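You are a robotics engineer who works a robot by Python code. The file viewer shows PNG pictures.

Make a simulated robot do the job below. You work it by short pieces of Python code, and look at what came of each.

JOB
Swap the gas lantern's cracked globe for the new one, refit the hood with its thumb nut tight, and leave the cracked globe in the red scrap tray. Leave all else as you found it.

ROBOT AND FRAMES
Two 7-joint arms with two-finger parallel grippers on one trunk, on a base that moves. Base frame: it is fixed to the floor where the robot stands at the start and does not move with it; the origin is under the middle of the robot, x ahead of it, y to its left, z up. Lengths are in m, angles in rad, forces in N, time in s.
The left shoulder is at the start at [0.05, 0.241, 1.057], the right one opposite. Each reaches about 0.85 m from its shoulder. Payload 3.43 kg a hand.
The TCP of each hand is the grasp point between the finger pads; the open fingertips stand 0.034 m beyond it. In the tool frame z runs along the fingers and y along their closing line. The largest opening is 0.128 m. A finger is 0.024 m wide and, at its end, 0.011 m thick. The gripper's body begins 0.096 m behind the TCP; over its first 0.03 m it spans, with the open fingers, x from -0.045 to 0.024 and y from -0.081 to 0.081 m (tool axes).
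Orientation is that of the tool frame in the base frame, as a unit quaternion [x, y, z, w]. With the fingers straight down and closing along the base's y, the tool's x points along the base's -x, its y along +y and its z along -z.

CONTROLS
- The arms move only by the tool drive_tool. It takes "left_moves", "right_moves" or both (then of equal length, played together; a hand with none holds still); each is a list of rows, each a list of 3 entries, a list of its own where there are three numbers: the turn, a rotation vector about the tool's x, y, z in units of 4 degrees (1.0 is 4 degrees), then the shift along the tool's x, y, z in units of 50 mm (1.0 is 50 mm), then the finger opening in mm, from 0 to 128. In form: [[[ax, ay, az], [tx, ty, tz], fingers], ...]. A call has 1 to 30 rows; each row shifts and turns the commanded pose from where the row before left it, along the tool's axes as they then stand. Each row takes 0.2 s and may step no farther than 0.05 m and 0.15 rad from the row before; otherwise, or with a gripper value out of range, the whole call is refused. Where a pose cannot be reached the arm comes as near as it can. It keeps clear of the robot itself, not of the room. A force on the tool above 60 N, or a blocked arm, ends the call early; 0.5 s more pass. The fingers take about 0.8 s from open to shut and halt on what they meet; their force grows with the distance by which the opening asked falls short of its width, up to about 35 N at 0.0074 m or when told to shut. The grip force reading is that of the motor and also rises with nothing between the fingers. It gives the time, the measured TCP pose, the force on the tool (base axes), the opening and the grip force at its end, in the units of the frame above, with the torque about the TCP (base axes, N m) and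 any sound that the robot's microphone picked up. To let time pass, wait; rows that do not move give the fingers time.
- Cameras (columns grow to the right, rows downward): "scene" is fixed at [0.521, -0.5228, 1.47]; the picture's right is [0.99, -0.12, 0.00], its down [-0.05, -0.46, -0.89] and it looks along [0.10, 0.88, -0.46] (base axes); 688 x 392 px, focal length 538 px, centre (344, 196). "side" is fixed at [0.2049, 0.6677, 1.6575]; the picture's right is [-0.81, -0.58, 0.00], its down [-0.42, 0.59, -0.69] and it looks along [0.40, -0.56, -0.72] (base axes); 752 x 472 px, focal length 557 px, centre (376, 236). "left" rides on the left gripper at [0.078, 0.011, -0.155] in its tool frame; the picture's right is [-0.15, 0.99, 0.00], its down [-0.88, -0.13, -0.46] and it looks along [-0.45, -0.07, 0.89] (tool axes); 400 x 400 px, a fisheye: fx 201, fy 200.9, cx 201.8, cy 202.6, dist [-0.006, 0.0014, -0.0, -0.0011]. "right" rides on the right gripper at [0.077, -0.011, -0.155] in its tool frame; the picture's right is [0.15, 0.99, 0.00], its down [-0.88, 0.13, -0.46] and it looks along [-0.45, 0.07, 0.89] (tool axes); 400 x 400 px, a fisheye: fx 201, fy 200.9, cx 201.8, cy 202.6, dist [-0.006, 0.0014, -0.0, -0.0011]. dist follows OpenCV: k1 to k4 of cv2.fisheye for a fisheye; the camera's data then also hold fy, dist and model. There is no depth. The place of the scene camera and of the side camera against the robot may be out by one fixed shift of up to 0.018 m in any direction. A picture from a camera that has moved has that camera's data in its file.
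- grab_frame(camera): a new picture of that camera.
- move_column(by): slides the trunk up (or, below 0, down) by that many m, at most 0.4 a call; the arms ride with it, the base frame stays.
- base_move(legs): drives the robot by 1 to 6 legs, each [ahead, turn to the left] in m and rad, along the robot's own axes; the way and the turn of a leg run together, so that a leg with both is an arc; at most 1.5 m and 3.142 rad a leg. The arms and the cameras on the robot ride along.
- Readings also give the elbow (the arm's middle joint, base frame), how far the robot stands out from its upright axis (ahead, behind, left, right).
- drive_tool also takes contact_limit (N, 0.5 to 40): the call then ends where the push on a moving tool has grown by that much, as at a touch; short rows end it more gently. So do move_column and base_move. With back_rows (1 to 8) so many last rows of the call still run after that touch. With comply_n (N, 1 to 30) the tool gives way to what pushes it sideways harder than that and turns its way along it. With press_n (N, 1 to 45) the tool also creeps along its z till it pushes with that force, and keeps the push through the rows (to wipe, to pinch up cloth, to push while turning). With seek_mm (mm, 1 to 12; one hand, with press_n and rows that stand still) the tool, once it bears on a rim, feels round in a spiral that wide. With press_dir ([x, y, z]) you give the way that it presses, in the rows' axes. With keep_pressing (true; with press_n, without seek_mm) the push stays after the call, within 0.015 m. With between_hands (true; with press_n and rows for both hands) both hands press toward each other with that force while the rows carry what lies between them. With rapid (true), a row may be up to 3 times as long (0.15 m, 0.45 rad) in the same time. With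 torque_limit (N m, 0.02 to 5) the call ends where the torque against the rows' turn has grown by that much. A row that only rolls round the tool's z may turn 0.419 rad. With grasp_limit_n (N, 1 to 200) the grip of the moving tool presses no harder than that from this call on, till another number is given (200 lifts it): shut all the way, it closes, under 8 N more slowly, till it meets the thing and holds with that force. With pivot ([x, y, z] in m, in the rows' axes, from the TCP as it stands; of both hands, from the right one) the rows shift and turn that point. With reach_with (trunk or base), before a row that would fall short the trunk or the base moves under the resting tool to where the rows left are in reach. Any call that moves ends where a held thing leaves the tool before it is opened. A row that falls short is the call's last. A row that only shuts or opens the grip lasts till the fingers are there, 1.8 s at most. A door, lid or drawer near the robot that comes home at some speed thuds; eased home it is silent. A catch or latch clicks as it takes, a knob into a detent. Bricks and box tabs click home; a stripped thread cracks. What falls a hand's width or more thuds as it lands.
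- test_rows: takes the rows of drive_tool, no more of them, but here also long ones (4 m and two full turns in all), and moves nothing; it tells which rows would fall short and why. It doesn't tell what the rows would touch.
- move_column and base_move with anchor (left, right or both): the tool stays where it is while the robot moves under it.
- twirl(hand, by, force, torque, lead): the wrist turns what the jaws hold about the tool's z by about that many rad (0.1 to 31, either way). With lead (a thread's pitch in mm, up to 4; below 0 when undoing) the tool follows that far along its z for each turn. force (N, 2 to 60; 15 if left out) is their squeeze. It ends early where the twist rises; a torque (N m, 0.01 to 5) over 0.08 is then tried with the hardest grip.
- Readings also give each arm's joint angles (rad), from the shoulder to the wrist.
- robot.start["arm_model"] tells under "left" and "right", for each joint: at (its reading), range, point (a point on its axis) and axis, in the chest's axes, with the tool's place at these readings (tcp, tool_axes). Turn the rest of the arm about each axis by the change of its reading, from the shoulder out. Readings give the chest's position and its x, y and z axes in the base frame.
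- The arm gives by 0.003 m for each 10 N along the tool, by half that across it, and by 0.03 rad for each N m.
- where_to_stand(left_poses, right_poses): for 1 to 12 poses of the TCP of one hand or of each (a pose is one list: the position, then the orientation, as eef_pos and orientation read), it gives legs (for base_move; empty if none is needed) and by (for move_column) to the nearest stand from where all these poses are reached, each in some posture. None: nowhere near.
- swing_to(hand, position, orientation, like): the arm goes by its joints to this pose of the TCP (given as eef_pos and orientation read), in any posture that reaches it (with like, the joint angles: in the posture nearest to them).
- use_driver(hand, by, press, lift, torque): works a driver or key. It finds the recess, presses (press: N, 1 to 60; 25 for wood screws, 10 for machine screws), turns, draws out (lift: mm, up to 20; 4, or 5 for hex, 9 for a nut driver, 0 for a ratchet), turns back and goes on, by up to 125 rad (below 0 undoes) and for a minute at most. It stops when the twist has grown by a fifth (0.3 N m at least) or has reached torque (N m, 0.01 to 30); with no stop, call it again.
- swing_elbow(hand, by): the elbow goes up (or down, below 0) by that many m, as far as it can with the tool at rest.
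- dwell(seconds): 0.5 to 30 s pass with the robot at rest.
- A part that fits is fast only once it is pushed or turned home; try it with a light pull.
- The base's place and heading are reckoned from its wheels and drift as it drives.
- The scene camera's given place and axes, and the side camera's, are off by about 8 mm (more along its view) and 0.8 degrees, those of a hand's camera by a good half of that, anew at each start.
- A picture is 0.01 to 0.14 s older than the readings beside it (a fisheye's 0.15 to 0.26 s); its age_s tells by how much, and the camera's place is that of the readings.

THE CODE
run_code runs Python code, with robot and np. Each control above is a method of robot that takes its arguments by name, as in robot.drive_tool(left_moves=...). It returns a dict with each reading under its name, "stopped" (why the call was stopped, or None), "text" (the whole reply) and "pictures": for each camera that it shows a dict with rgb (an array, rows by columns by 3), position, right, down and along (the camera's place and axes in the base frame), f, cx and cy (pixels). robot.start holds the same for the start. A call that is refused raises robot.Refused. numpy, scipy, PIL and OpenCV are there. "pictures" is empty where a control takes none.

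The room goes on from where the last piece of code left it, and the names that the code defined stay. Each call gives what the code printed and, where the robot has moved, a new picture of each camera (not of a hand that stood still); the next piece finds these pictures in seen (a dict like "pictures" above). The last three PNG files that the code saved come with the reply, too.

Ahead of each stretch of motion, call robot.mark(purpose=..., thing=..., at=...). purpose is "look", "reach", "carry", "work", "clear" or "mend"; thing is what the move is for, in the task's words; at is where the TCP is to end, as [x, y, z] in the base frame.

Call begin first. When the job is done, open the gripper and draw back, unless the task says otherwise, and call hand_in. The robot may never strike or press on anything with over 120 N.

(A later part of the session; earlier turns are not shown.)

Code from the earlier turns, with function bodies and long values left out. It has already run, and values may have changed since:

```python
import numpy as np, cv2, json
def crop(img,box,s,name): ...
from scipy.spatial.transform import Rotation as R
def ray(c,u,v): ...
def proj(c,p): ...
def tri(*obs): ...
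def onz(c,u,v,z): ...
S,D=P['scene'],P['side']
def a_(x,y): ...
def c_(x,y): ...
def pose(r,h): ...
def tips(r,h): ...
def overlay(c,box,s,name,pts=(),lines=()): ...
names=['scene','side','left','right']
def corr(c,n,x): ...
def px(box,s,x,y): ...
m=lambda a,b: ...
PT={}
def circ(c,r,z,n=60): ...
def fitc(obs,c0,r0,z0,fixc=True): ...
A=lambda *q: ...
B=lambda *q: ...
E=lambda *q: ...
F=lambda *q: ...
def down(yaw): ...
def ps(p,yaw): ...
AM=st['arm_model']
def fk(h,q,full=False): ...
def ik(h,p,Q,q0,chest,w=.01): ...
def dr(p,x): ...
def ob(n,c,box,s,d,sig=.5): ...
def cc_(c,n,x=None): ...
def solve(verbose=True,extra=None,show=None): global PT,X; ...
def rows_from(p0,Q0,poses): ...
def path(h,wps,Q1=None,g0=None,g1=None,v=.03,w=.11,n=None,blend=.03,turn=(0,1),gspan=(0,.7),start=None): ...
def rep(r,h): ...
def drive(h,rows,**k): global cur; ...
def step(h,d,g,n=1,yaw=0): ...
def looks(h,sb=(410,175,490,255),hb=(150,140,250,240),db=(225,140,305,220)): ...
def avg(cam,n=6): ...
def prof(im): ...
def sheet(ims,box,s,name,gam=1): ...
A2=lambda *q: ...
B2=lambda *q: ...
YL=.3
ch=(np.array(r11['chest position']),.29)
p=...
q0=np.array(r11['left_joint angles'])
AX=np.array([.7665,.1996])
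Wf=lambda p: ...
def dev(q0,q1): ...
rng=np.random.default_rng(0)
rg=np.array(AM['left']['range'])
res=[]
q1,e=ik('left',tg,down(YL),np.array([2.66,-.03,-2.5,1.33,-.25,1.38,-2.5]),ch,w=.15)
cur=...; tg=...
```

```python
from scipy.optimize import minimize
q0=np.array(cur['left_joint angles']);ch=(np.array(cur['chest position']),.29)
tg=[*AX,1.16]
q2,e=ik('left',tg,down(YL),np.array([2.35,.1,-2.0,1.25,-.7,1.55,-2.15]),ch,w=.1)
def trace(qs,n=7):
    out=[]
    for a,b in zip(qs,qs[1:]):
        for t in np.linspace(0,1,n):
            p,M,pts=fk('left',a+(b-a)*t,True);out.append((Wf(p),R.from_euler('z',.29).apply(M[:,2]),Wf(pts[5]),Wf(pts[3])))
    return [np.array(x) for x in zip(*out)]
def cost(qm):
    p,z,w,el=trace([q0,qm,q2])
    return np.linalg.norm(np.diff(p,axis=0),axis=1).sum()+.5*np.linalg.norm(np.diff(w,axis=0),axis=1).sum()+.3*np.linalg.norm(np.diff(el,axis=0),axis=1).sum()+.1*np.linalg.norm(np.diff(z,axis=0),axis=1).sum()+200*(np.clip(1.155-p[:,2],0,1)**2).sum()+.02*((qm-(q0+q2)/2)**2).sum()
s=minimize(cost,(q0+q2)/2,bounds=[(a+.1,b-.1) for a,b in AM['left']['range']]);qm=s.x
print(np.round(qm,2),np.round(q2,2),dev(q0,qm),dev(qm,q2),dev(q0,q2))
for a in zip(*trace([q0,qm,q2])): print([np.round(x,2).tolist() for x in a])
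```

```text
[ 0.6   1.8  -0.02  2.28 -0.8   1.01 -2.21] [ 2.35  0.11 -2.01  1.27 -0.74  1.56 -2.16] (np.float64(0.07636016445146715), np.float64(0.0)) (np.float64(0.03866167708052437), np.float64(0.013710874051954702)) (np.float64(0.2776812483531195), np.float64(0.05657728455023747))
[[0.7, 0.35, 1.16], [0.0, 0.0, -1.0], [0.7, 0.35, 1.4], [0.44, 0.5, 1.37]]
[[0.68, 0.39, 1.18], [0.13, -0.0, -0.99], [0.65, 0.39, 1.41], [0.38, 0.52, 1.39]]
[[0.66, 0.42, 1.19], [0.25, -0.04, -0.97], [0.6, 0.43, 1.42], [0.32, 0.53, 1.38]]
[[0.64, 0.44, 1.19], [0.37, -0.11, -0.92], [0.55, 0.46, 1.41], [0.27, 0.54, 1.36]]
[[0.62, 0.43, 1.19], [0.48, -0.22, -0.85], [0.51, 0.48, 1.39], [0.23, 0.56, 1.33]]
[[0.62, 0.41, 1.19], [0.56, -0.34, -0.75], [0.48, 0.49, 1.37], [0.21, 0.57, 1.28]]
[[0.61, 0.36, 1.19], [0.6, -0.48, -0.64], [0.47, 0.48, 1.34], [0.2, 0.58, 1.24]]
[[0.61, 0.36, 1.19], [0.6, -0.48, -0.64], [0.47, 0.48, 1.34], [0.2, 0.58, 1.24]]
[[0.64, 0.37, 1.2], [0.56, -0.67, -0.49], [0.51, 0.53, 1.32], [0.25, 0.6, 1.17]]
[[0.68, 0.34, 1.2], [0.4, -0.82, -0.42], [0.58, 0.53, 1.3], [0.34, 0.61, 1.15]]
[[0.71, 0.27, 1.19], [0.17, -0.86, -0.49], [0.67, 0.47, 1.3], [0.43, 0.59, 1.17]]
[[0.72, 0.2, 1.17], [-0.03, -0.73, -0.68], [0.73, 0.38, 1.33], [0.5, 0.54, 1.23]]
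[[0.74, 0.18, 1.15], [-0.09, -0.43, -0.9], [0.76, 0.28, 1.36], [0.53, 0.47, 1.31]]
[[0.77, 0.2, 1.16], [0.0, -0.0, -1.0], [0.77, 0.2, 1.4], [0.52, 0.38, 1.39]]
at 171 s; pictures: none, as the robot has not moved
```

```python
pm,Mm=fk('left',qm);Qm=R.from_euler('z',.29)*R.from_matrix(Mm)
robot.mark(purpose='reach',thing='hood',at=[*AX,1.068])
cur=robot.swing_to(hand='left',position=Wf(pm).tolist(),orientation=Qm.as_quat().tolist(),like=qm.tolist());rep(cur,'left')
qn=np.array(cur['left_joint angles']);tg=[*AX,1.17]
q2,e=ik('left',tg,down(YL),np.array([2.3,.1,-1.9,1.25,-.8,1.6,-2.15]),ch,w=.1)
print(dev(qn,q2),trace([qn,q2])[0][:,2].min())
if cur['stopped'] is None and trace([qn,q2])[0][:,2].min()>1.14:
    cur=r12=robot.swing_to(hand='left',position=tg,orientation=down(YL).as_quat().tolist(),like=q2.tolist());rep(cur,'left')
    V12={k:robot.grab_frame(camera=k)['pictures'][k] for k in names}
    p,Q=pose(cur,'left')
    if cur['stopped'] is None and np.linalg.norm(p-tg)<.01:
        r13=drive('left',path('left',[[*AX,1.10]],down(YL),128,52,v=.018,gspan=(0,.8)))
        V13=looks('left',sb=(400,170,490,280),db=(225,140,315,240))
```

```text
left t 174.0 stop None p [0.6107 0.3636 1.1909] yaw 0.655 zaxis [ 0.606  -0.4797] F [0.0, -0.2, 0.3] T [-0.01, 0.01, -0.01] gap 0.1281 0.0 q [0.634, 1.758, -0.037, 2.29, -0.845, 1.037, -2.182]
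(np.float64(0.03552769051137946), np.float64(0.014373055406263546)) 1.1563573545310546
left t 177.9 stop None p [0.7662 0.2002 1.1704] yaw 0.299 zaxis [-0.0043  0.0014] F [0.2, 0.0, 0.2] T [0.0, 0.01, 0.02] gap 0.1281 0.0 q [2.29, 0.126, -1.89, 1.227, -0.834, 1.646, -2.121]
left t 179.5 stop None p [0.7691 0.2006 1.0985] yaw 0.301 zaxis [0.0037 0.0026] F [-0.2, 0.1, -0.4] T [0.01, -0.02, -0.02] gap 0.0524 0.1 q [2.21, 0.161, -1.943, 1.393, -0.908, 1.475, -2.054]
  >> ["left joints allow a turn about the tool's z of: [1.047, -5.411]"]
at 179 s; pictures: scene, left, side, a.png, b.png, c.png
```

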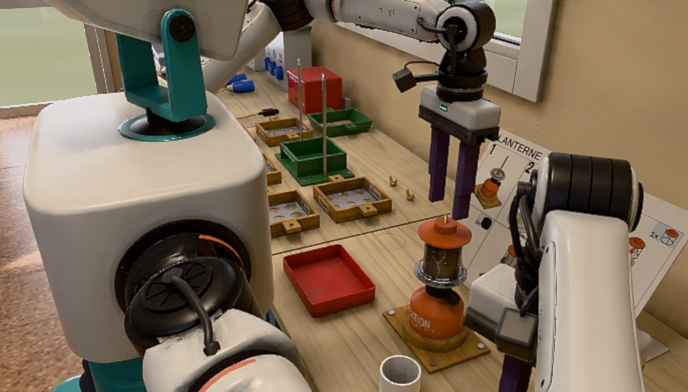

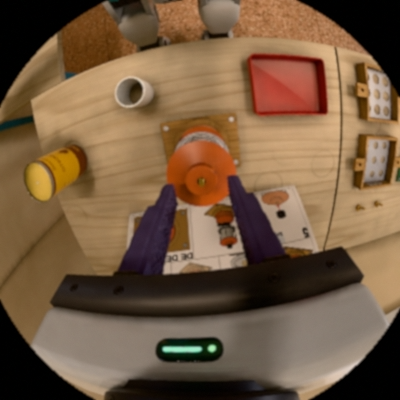

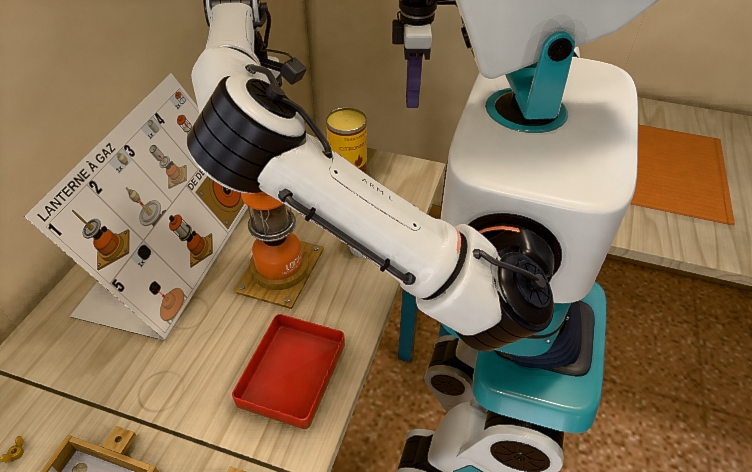

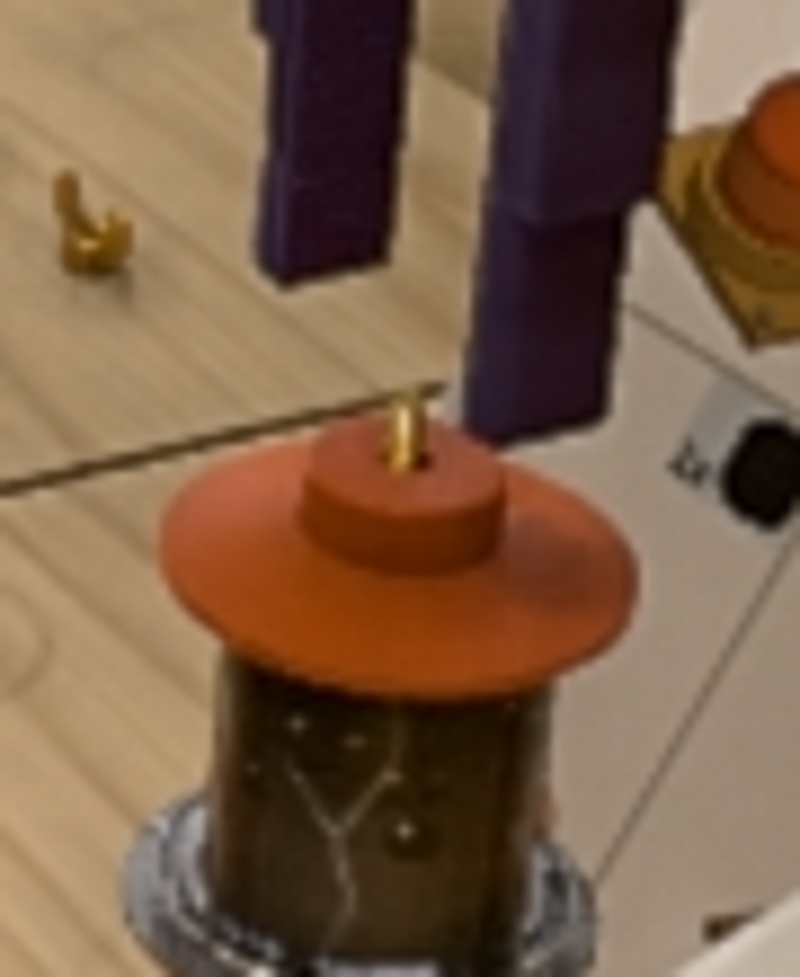

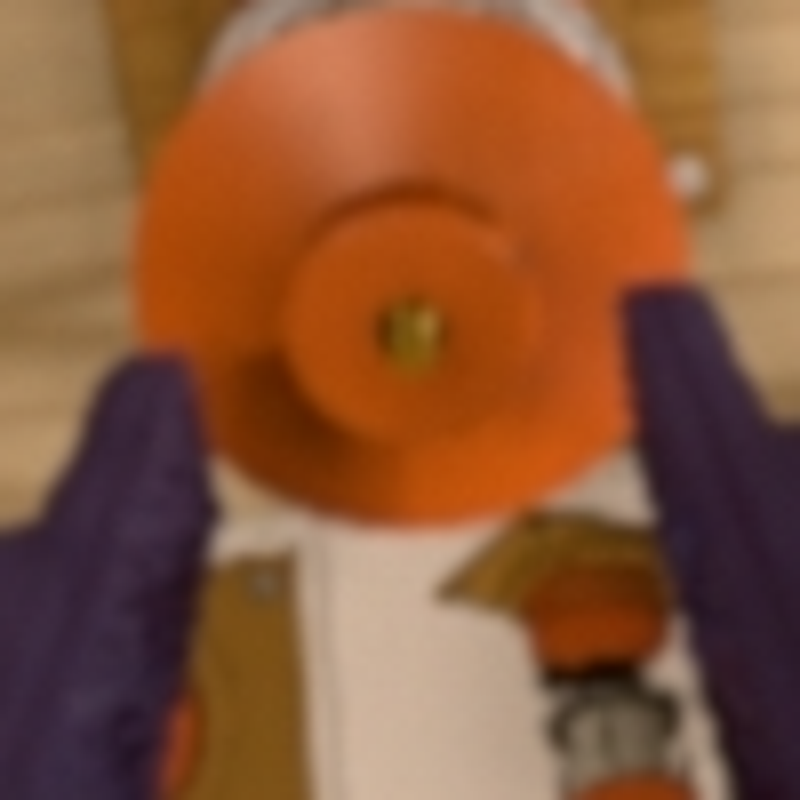

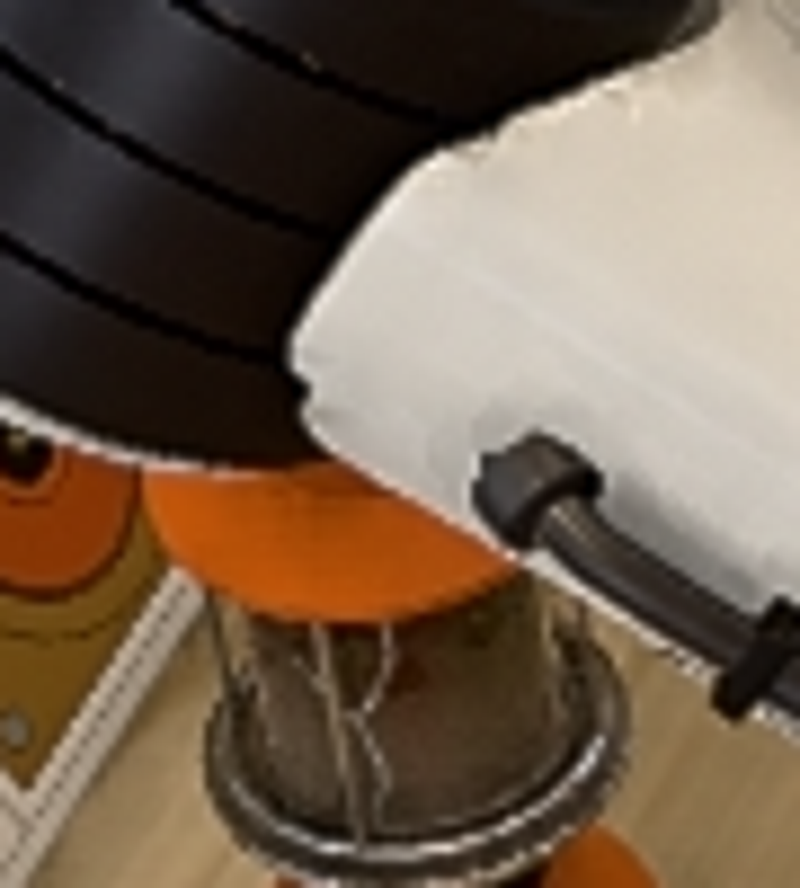

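```python
def apply_rows(pq,rows):
    p,Q=np.array(pq[0],float),pq[1]
    for a,t,g in rows:
        p=p+Q.apply(np.array(t)*.05);Q=Q*R.from_rotvec(np.array(a)*np.radians(4))
    return p,Q
CMD={'left':apply_rows((np.array([*AX,1.17]),down(YL)),path('left',[[*AX,1.10]],down(YL),128,52,v=.018,gspan=(0,.8),start=pose(r12,'left')))}
print(CMD['left'][0],CMD['left'][1].apply([0,0,1]))
ROD=np.array([*AX,1.0517])
T13=tips(r13,'left')
overlay(cc_(V13['left'],'left'),(105,65,265,215),8,'a.png',list(PT.values())+list(T13)+[ROD])
overlay(cc_(V13['left'],'left'),(300,65,400,215),7,'b.png',list(PT.values()))
overlay(cc_(V13['scene'],'scene'),(410,165,490,245),12,'c.png',list(T13)+[ROD])
```

```text
[0.76710003 0.1989033  1.09960281] [ 0.0042539  -0.00137757 -0.99999   ]
at 179 s; pictures: a.png, b.png, c.png
```

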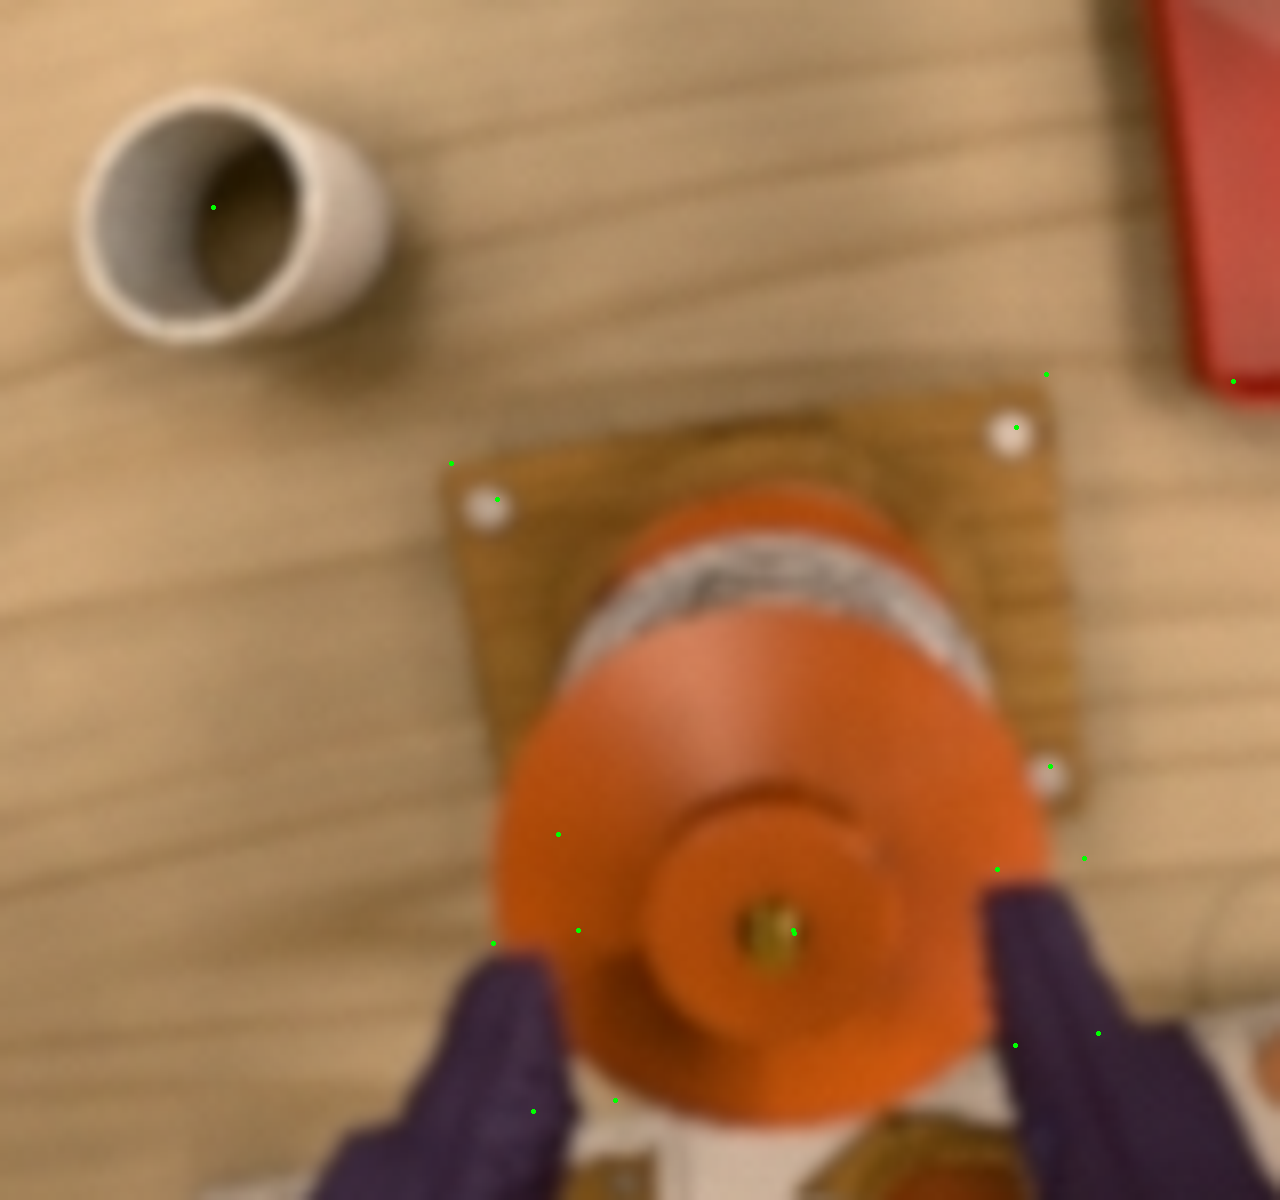

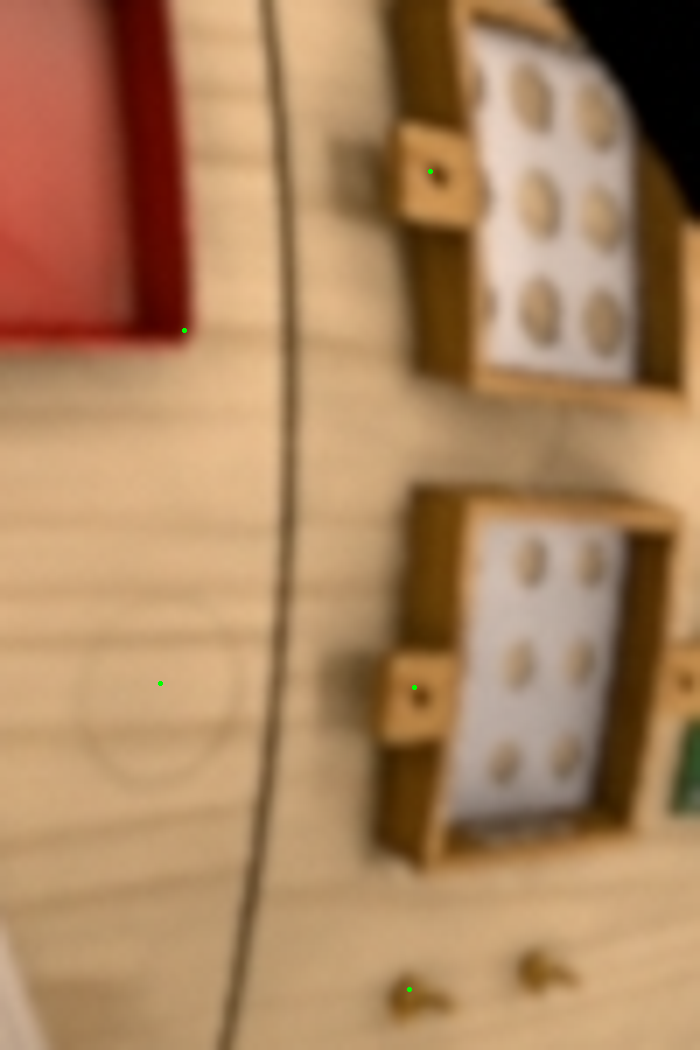

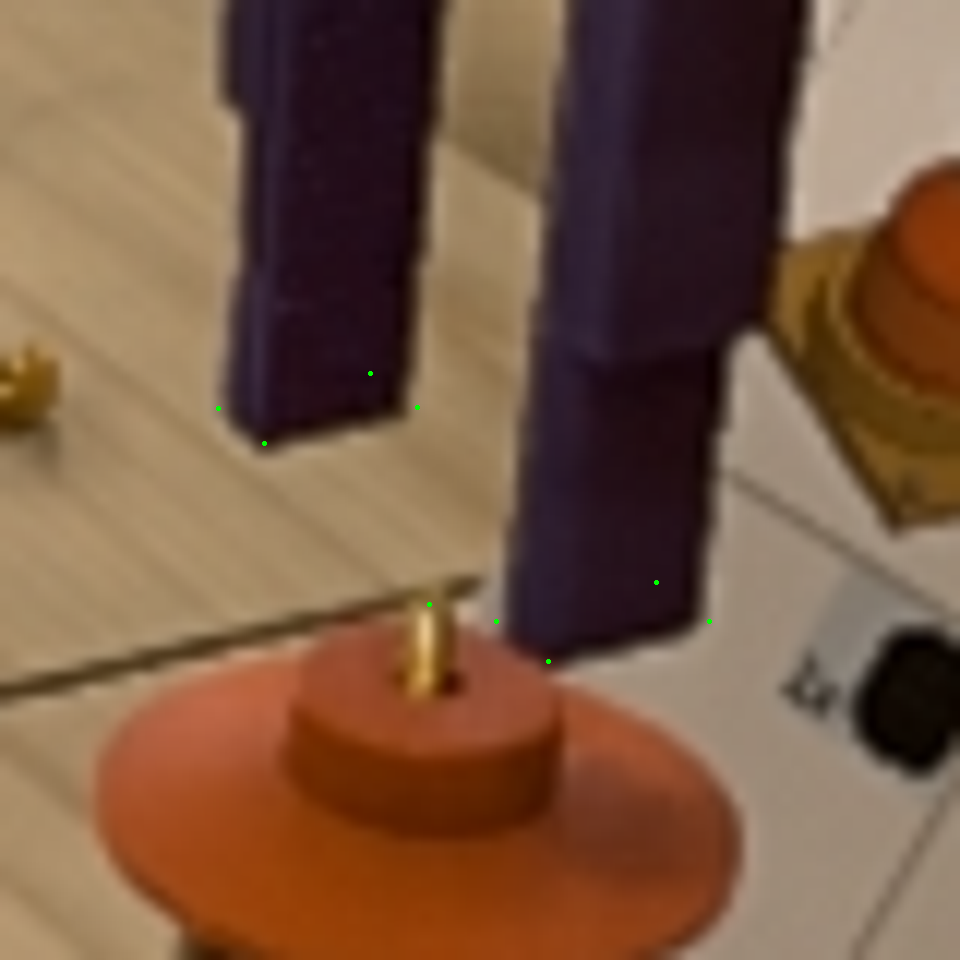

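```python
ob('left',V13['left'],(105,65),8,[('new',(196,216)),('b1',(1010,435)),('b2',(487,508)),('b3',(1046,775)),('nut',(774,951)),('c1',(1047,378)),('c2',(438,467))],.35)
ob('left',V13['left'],(300,65),7,[('h1',(436,175)),('h2',(419,695)),('ring',(160,692)),('wn',(406,996))],.5)
ob('left',V13['left'],(105,65),8,[(m(T13[2],T13[3]),(517,952)),(m(T13[6],T13[7]),(1021,884))],.7)
ob('scene',S,(410,165),12,[(m(T13[1],T13[3]),(628,646)),(m(T13[4],T13[6]),(338,430))],.4)
solve(show=['nut','new','b1','t1','t2','t3','t4','ring'])
def go(h,wps,Q1=None,g0=None,g1=None,tail=[],kw={},**k):
    rows=path(h,wps,Q1,g0,g1,start=CMD[h],**k)+list(tail)
    r=drive(h,rows,**kw)
    CMD[h]=apply_rows(CMD[h],rows) if r['stopped'] is None else pose(r,h)
    print('   cmd',np.round(CMD[h][0],4),'err mm',np.round((pose(r,h)[0]-CMD[h][0])*1000,1))
    return r
def hold(g,n=1): return [[[0,0,0],[0,0,0],g]]*n
robot.mark(purpose='reach',thing='hood',at=[*AX,1.068])
r14=go('left',[[AX[0]-.0008,AX[1]-.0004,1.069]],down(YL),52,46,v=.011)
V14=looks('left',sb=(400,170,490,280),db=(225,140,315,240))
```

```text
[[-0.0014  0.0017  0.0177  0.0118  0.0056 -0.0008]
 [-0.0005 -0.0028  0.0012 -0.0034  0.0062 -0.0052]
 [ 0.0001 -0.0034  0.0019  0.0004  0.0017  0.0025]
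 [ 0.0035  0.0008 -0.0051 -0.0069  0.0013 -0.0056]] [ 0.0019  0.0052 -0.0057 -0.0025  0.003  -0.012 ]
b1 [0.7024 0.2516 0.8282] [0.5 0.6 1. ]
new [0.6711 0.0549 0.886 ] [0.6 0.6 1. ]
nut [0.7667 0.1994 1.0536] [0.4 0.3 0.6]
ring [0.7524 0.5061 0.8182] [0.9 1.2 1.5]
t1 [0.5157 0.4176 0.8519] [1.1 1.2 1. ]
t2 [0.6322 0.4538 0.852 ] [1.  1.1 1.2]
t3 [0.6785 0.2995 0.8522] [0.9 1.1 1.1]
t4 [0.5624 0.2628 0.8519] [0.9 1.2 1.1]
rms 0.8252845216936052
right [ 0.36154029 -0.15361343  1.21444401] [ 1.2 -3.4]
right [ 0.36179598 -0.02551471  1.21495667] [-1.5 -3. ]
left [0.3461719  0.20795013 1.1695    ] [-2.2  3.1]
left [0.3464281  0.33604987 1.1695    ] [-4.  2.]
right new [-1.9  1.7]
left new [ 2.  -0.5]
left c2 [1.8 0.3]
left t 180.8 stop None p [0.7662 0.1993 1.0678] yaw 0.301 zaxis [0.0037 0.0026] F [0.0, 0.1, 0.5] T [0.0, 0.03, 0.02] gap 0.0462 0.2 q [2.182, 0.164, -1.979, 1.452, -0.932, 1.4, -2.028]
  >> ["left joints allow a turn about the tool's z of: [1.047, -5.411]"]
   cmd [0.7657 0.1992 1.069 ] err mm [ 0.5  0.1 -1.2]
at 181 s; pictures: scene, left, side, a.png, b.png, c.png
```

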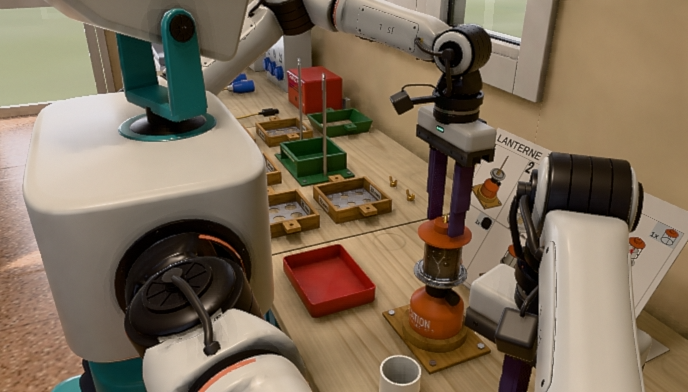

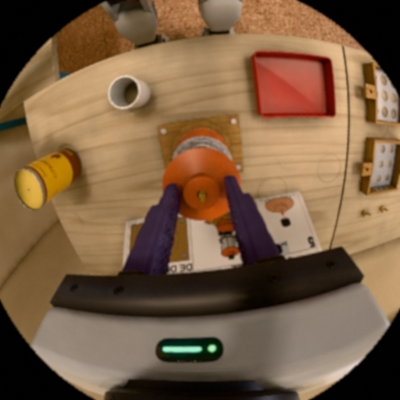

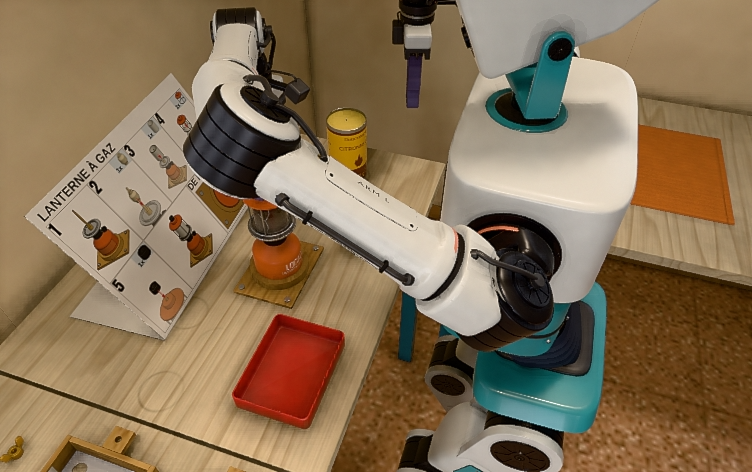

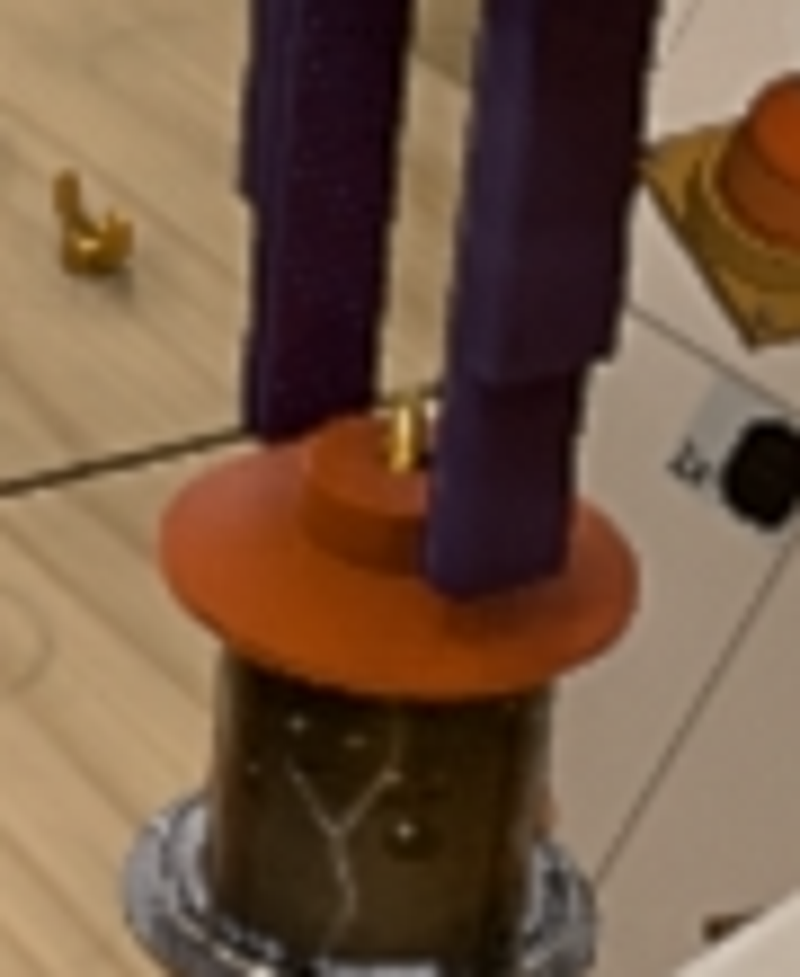

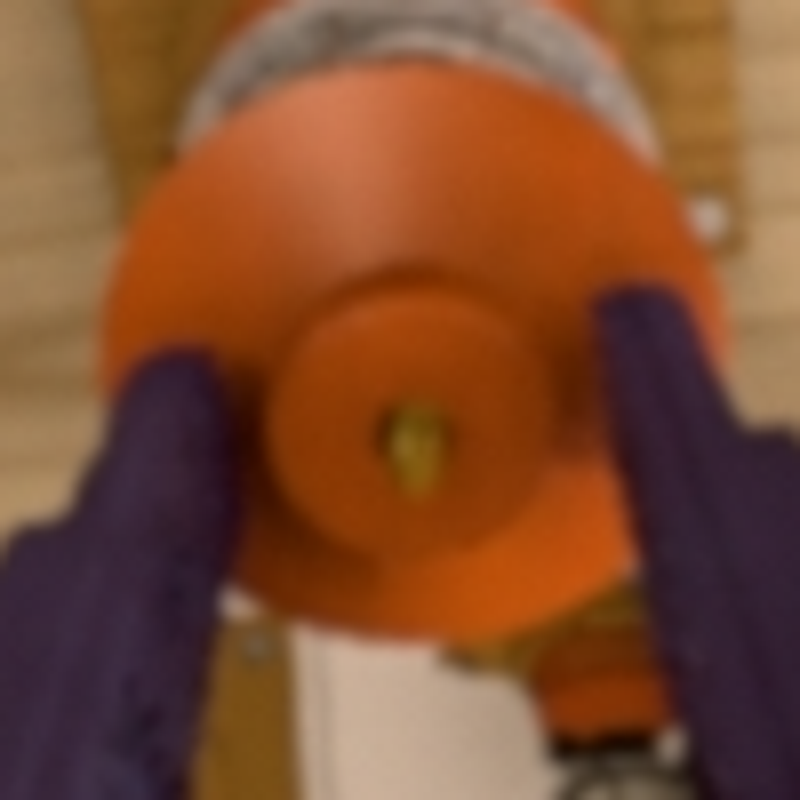

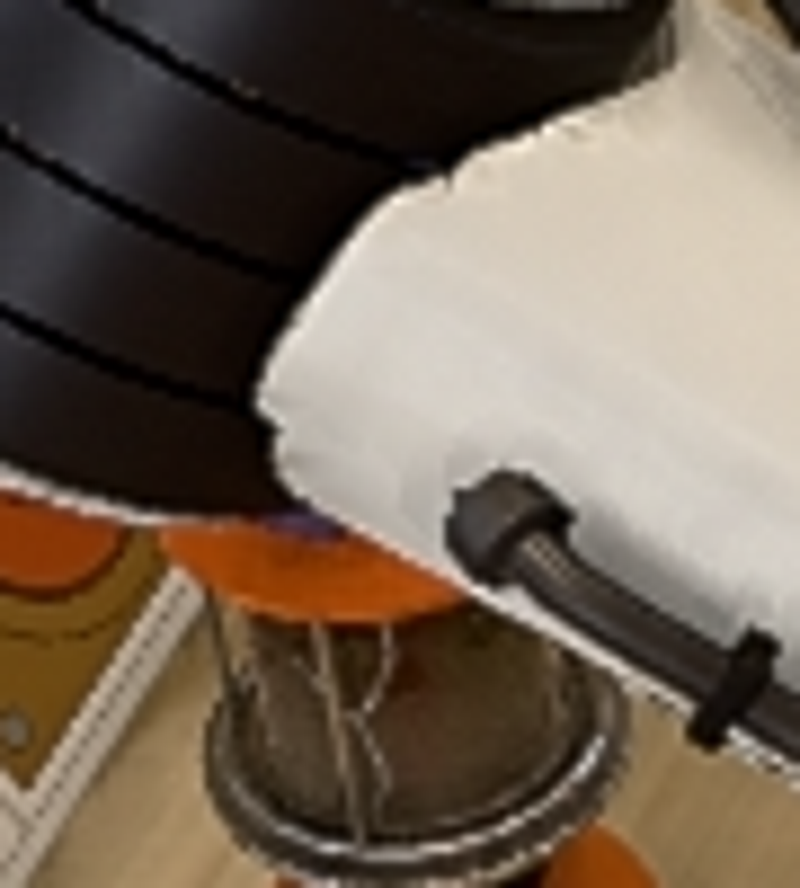

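```python
r15=drive('left',hold(0),grasp_limit_n=25)
V15={k:robot.grab_frame(camera=k)['pictures'][k] for k in names}
HOODCMD=CMD['left']
robot.mark(purpose='carry',thing='hood',at=[.742,.385,.935])
c=CMD['left'][0]
r16=go('left',[c+[0,0,.022]],None,0,0,v=.006,kw=dict(contact_limit=8))
V16=looks('left',sb=(400,180,490,300),db=(225,160,315,260))
```

```text
left t 182.4 stop None p [0.7662 0.1994 1.0678] yaw 0.301 zaxis [0.0037 0.0026] F [0.6, -0.2, 0.2] T [0.01, -0.02, -0.01] gap 0.035 21.4 q [2.182, 0.164, -1.979, 1.452, -0.932, 1.401, -2.028]
  >> ["left joints allow a turn about the tool's z of: [1.047, -5.411]"]
left t 183.8 stop None p [0.7664 0.1992 1.0917] yaw 0.301 zaxis [0.0037 0.0026] F [0.2, 0.2, -0.6] T [0.0, -0.01, 0.02] gap 0.035 21.0 q [2.204, 0.162, -1.951, 1.414, -0.913, 1.454, -2.044]
  >> ["left joints allow a turn about the tool's z of: [1.047, -5.411]"]
   cmd [0.7657 0.1992 1.091 ] err mm [0.7 0.  0.7]
at 184 s; pictures: scene, left, side, a.png, b.png, c.png
```

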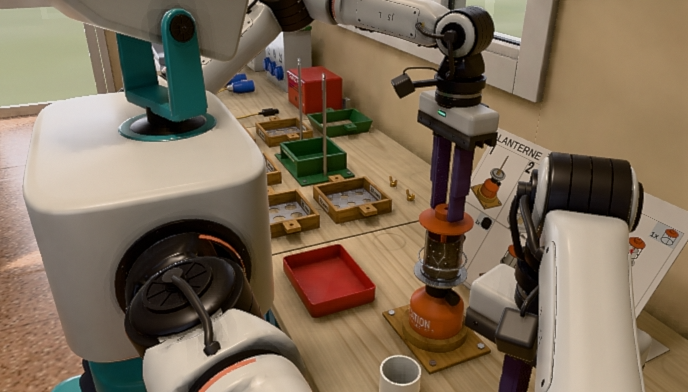

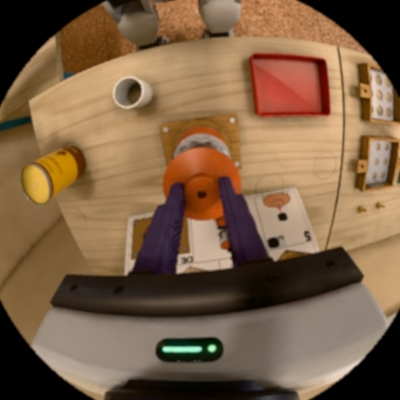

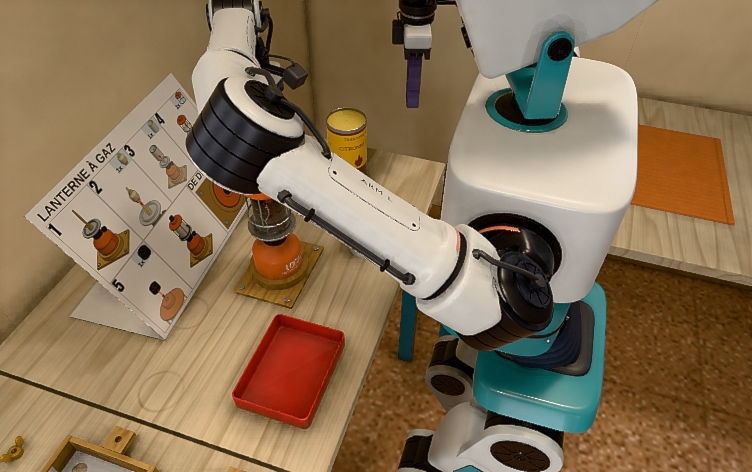

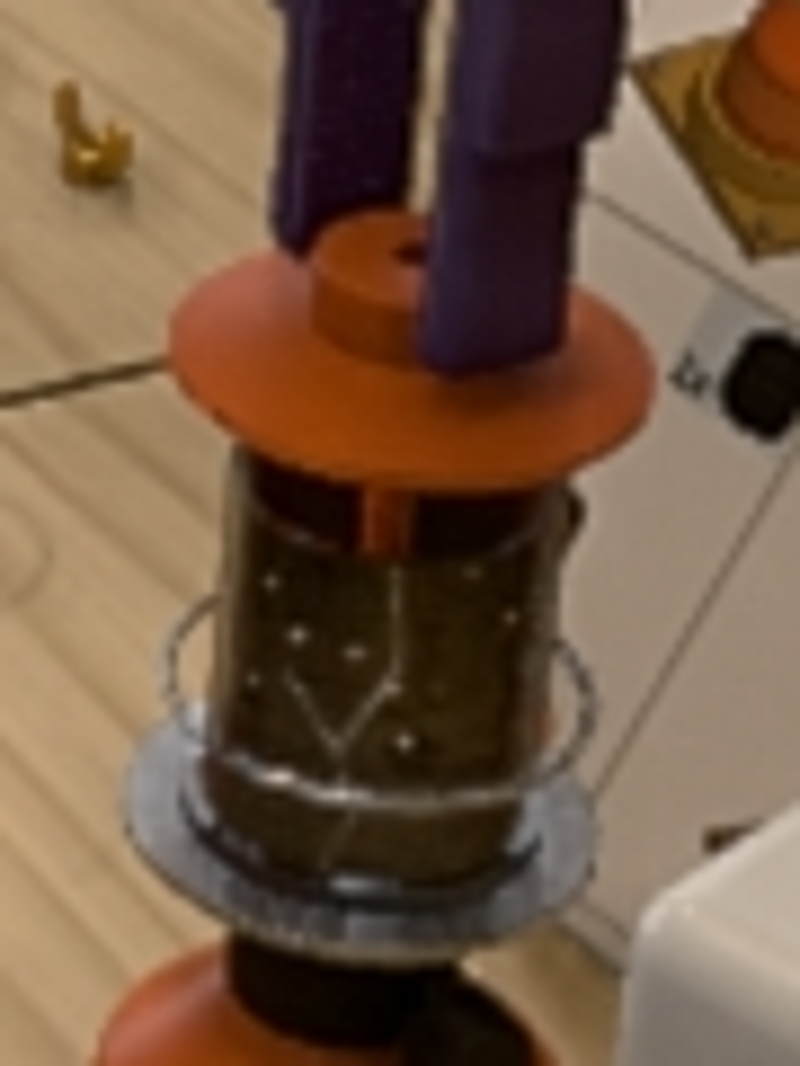

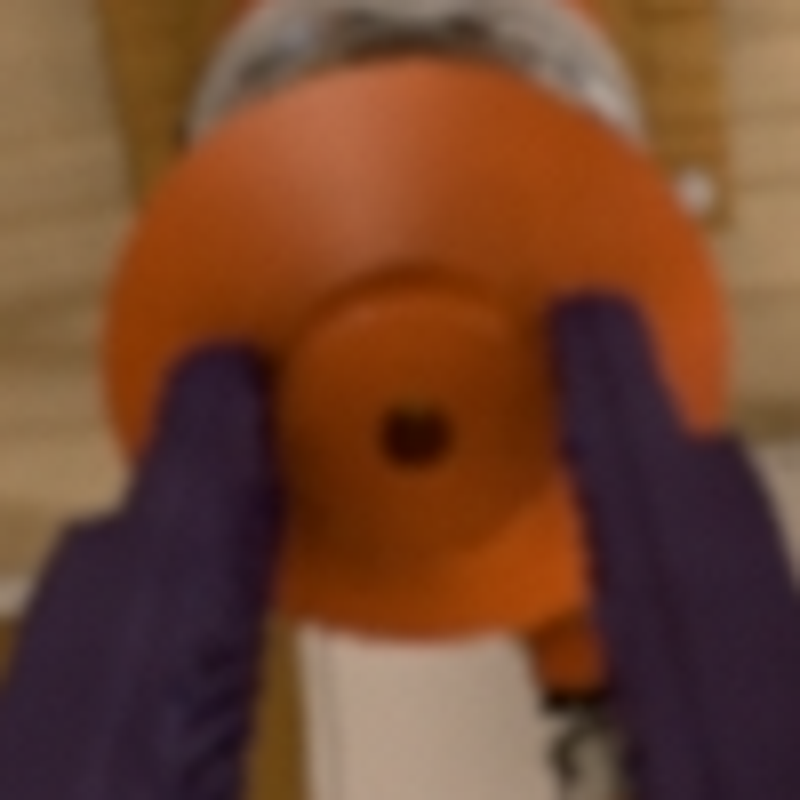

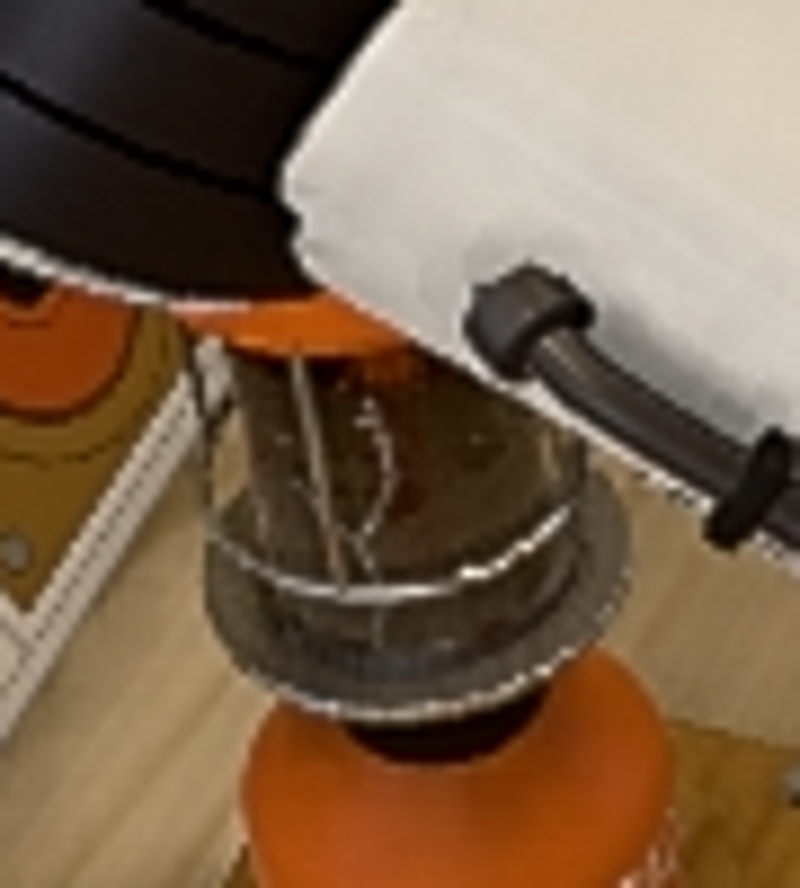

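```python
HS=np.array([.745,.385]);c=CMD['left'][0]
r17=go('left',[[c[0],c[1],1.205],[.752,.32,1.195],[*HS,1.11],[*HS,.947]],None,0,0,v=.028,blend=.025)
V17=looks('left',sb=(340,170,500,330),db=(150,160,330,380))
```

```text
left t 188.7 stop None p [0.745  0.3857 0.9482] yaw 0.301 zaxis [0.0037 0.0026] F [-0.7, 0.0, -0.9] T [0.03, -0.01, -0.03] gap 0.035 21.7 q [2.014, 0.614, -2.164, 1.658, -1.225, 1.236, -2.255]
  >> ["left joints allow a turn about the tool's z of: [0.698, -5.411]"]
   cmd [0.745 0.385 0.947] err mm [0.  0.7 1.2]
at 189 s; pictures: scene, left, side, a.png, b.png, c.png
```

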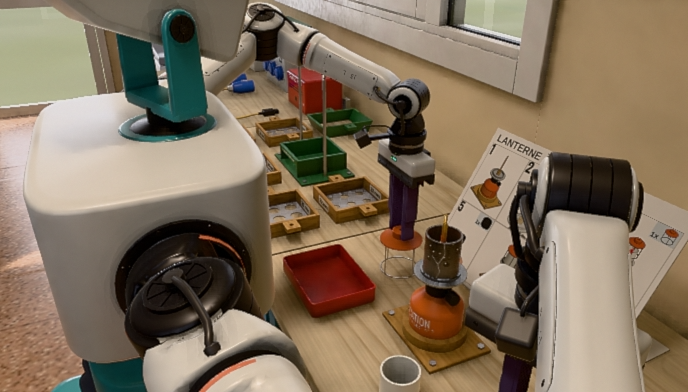

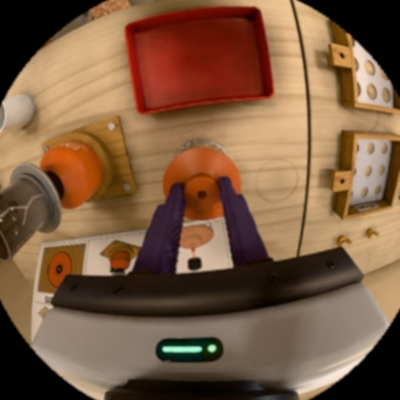

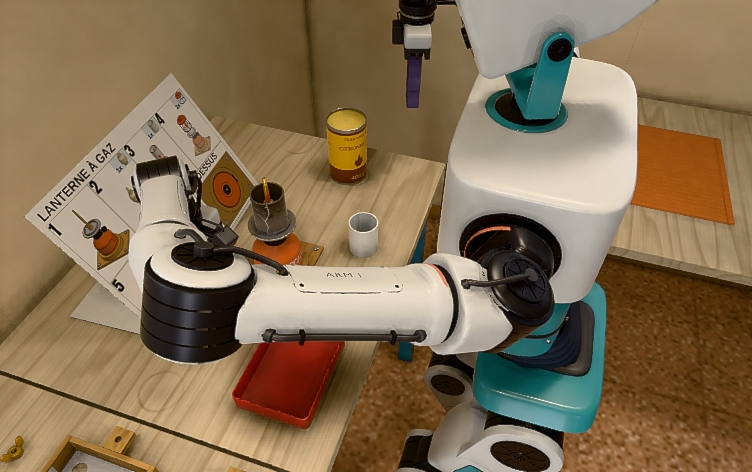

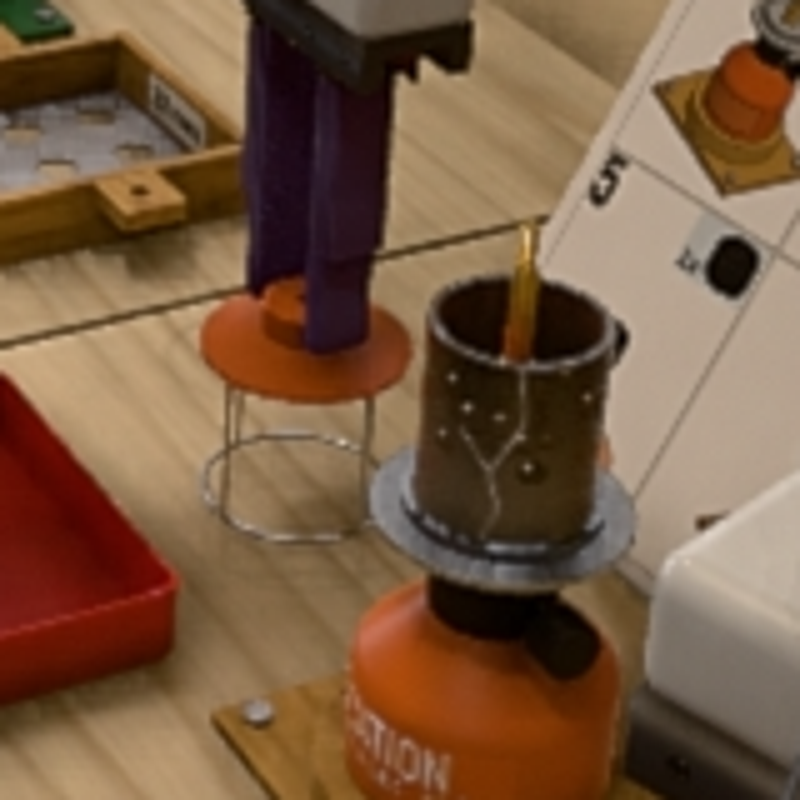

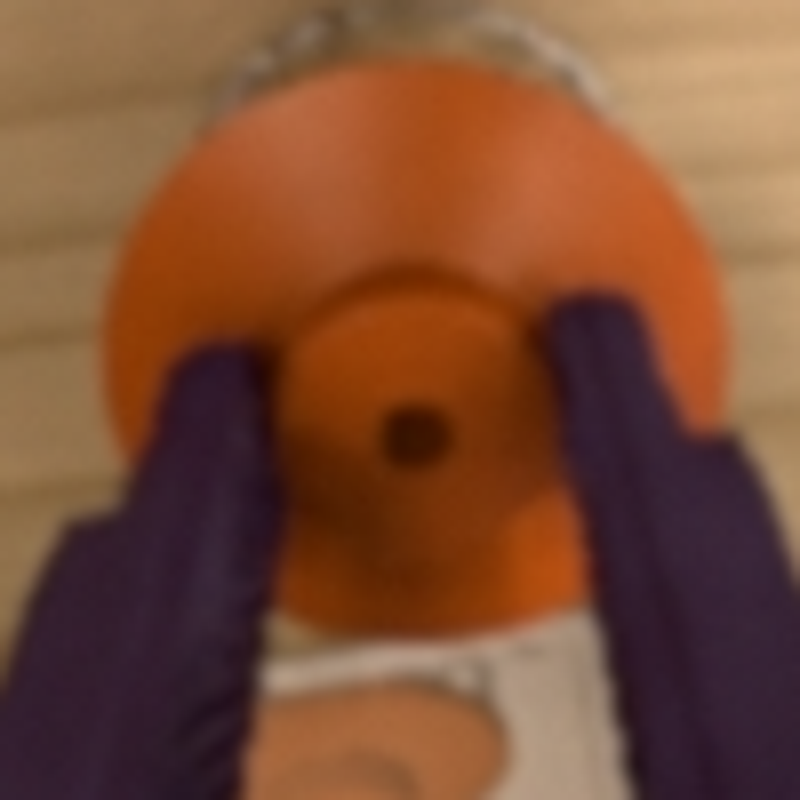

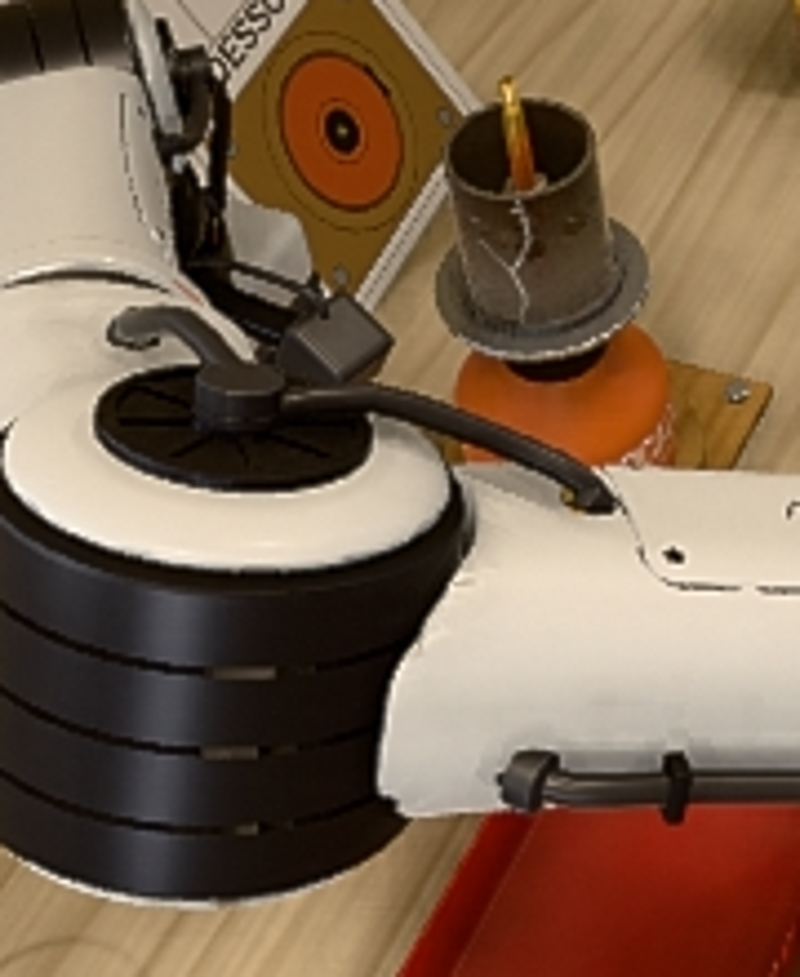

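```python
r18=go('left',[[*HS,.927]],None,0,0,v=.0025,kw=dict(contact_limit=2.5))
Dc,Sc=cc_(D,'side'),cc_(S,'scene')
Ls=lambda:[circ(AX,.0295,1.019),circ(AX,.0295,.949),circ(AX,.043,.946)]
overlay(Sc|{'rgb':V17['scene']['rgb']},(405,205,485,300),11,'a.png',[ROD],Ls())
overlay(Dc|{'rgb':V17['side']['rgb']},(235,170,305,250),12,'b.png',[ROD],Ls())
```

```text
left t 190.9 stop stopped in row 8 (left hand): the force on the tool changed by as much as was asked; the commanded pose now lies on the row's line, as far along as the tool got p [0.7437 0.386  0.9347] yaw 0.301 zaxis [0.0037 0.0026] F [-0.7, -0.3, 0.6] T [0.02, -0.02, -0.05] gap 0.035 21.8 q [1.993, 0.618, -2.169, 1.663, -1.246, 1.215, -2.248]
  >> ["left joints allow a turn about the tool's z of: [0.698, -5.411]", "stopped in row 8 (left hand): the force on the tool changed by as much as was asked; the commanded pose now lies on the row's line, as far along as the tool got"]
   cmd [0.7437 0.386  0.9347] err mm [0. 0. 0.]
at 191 s; pictures: scene, left, side, a.png, b.png
```

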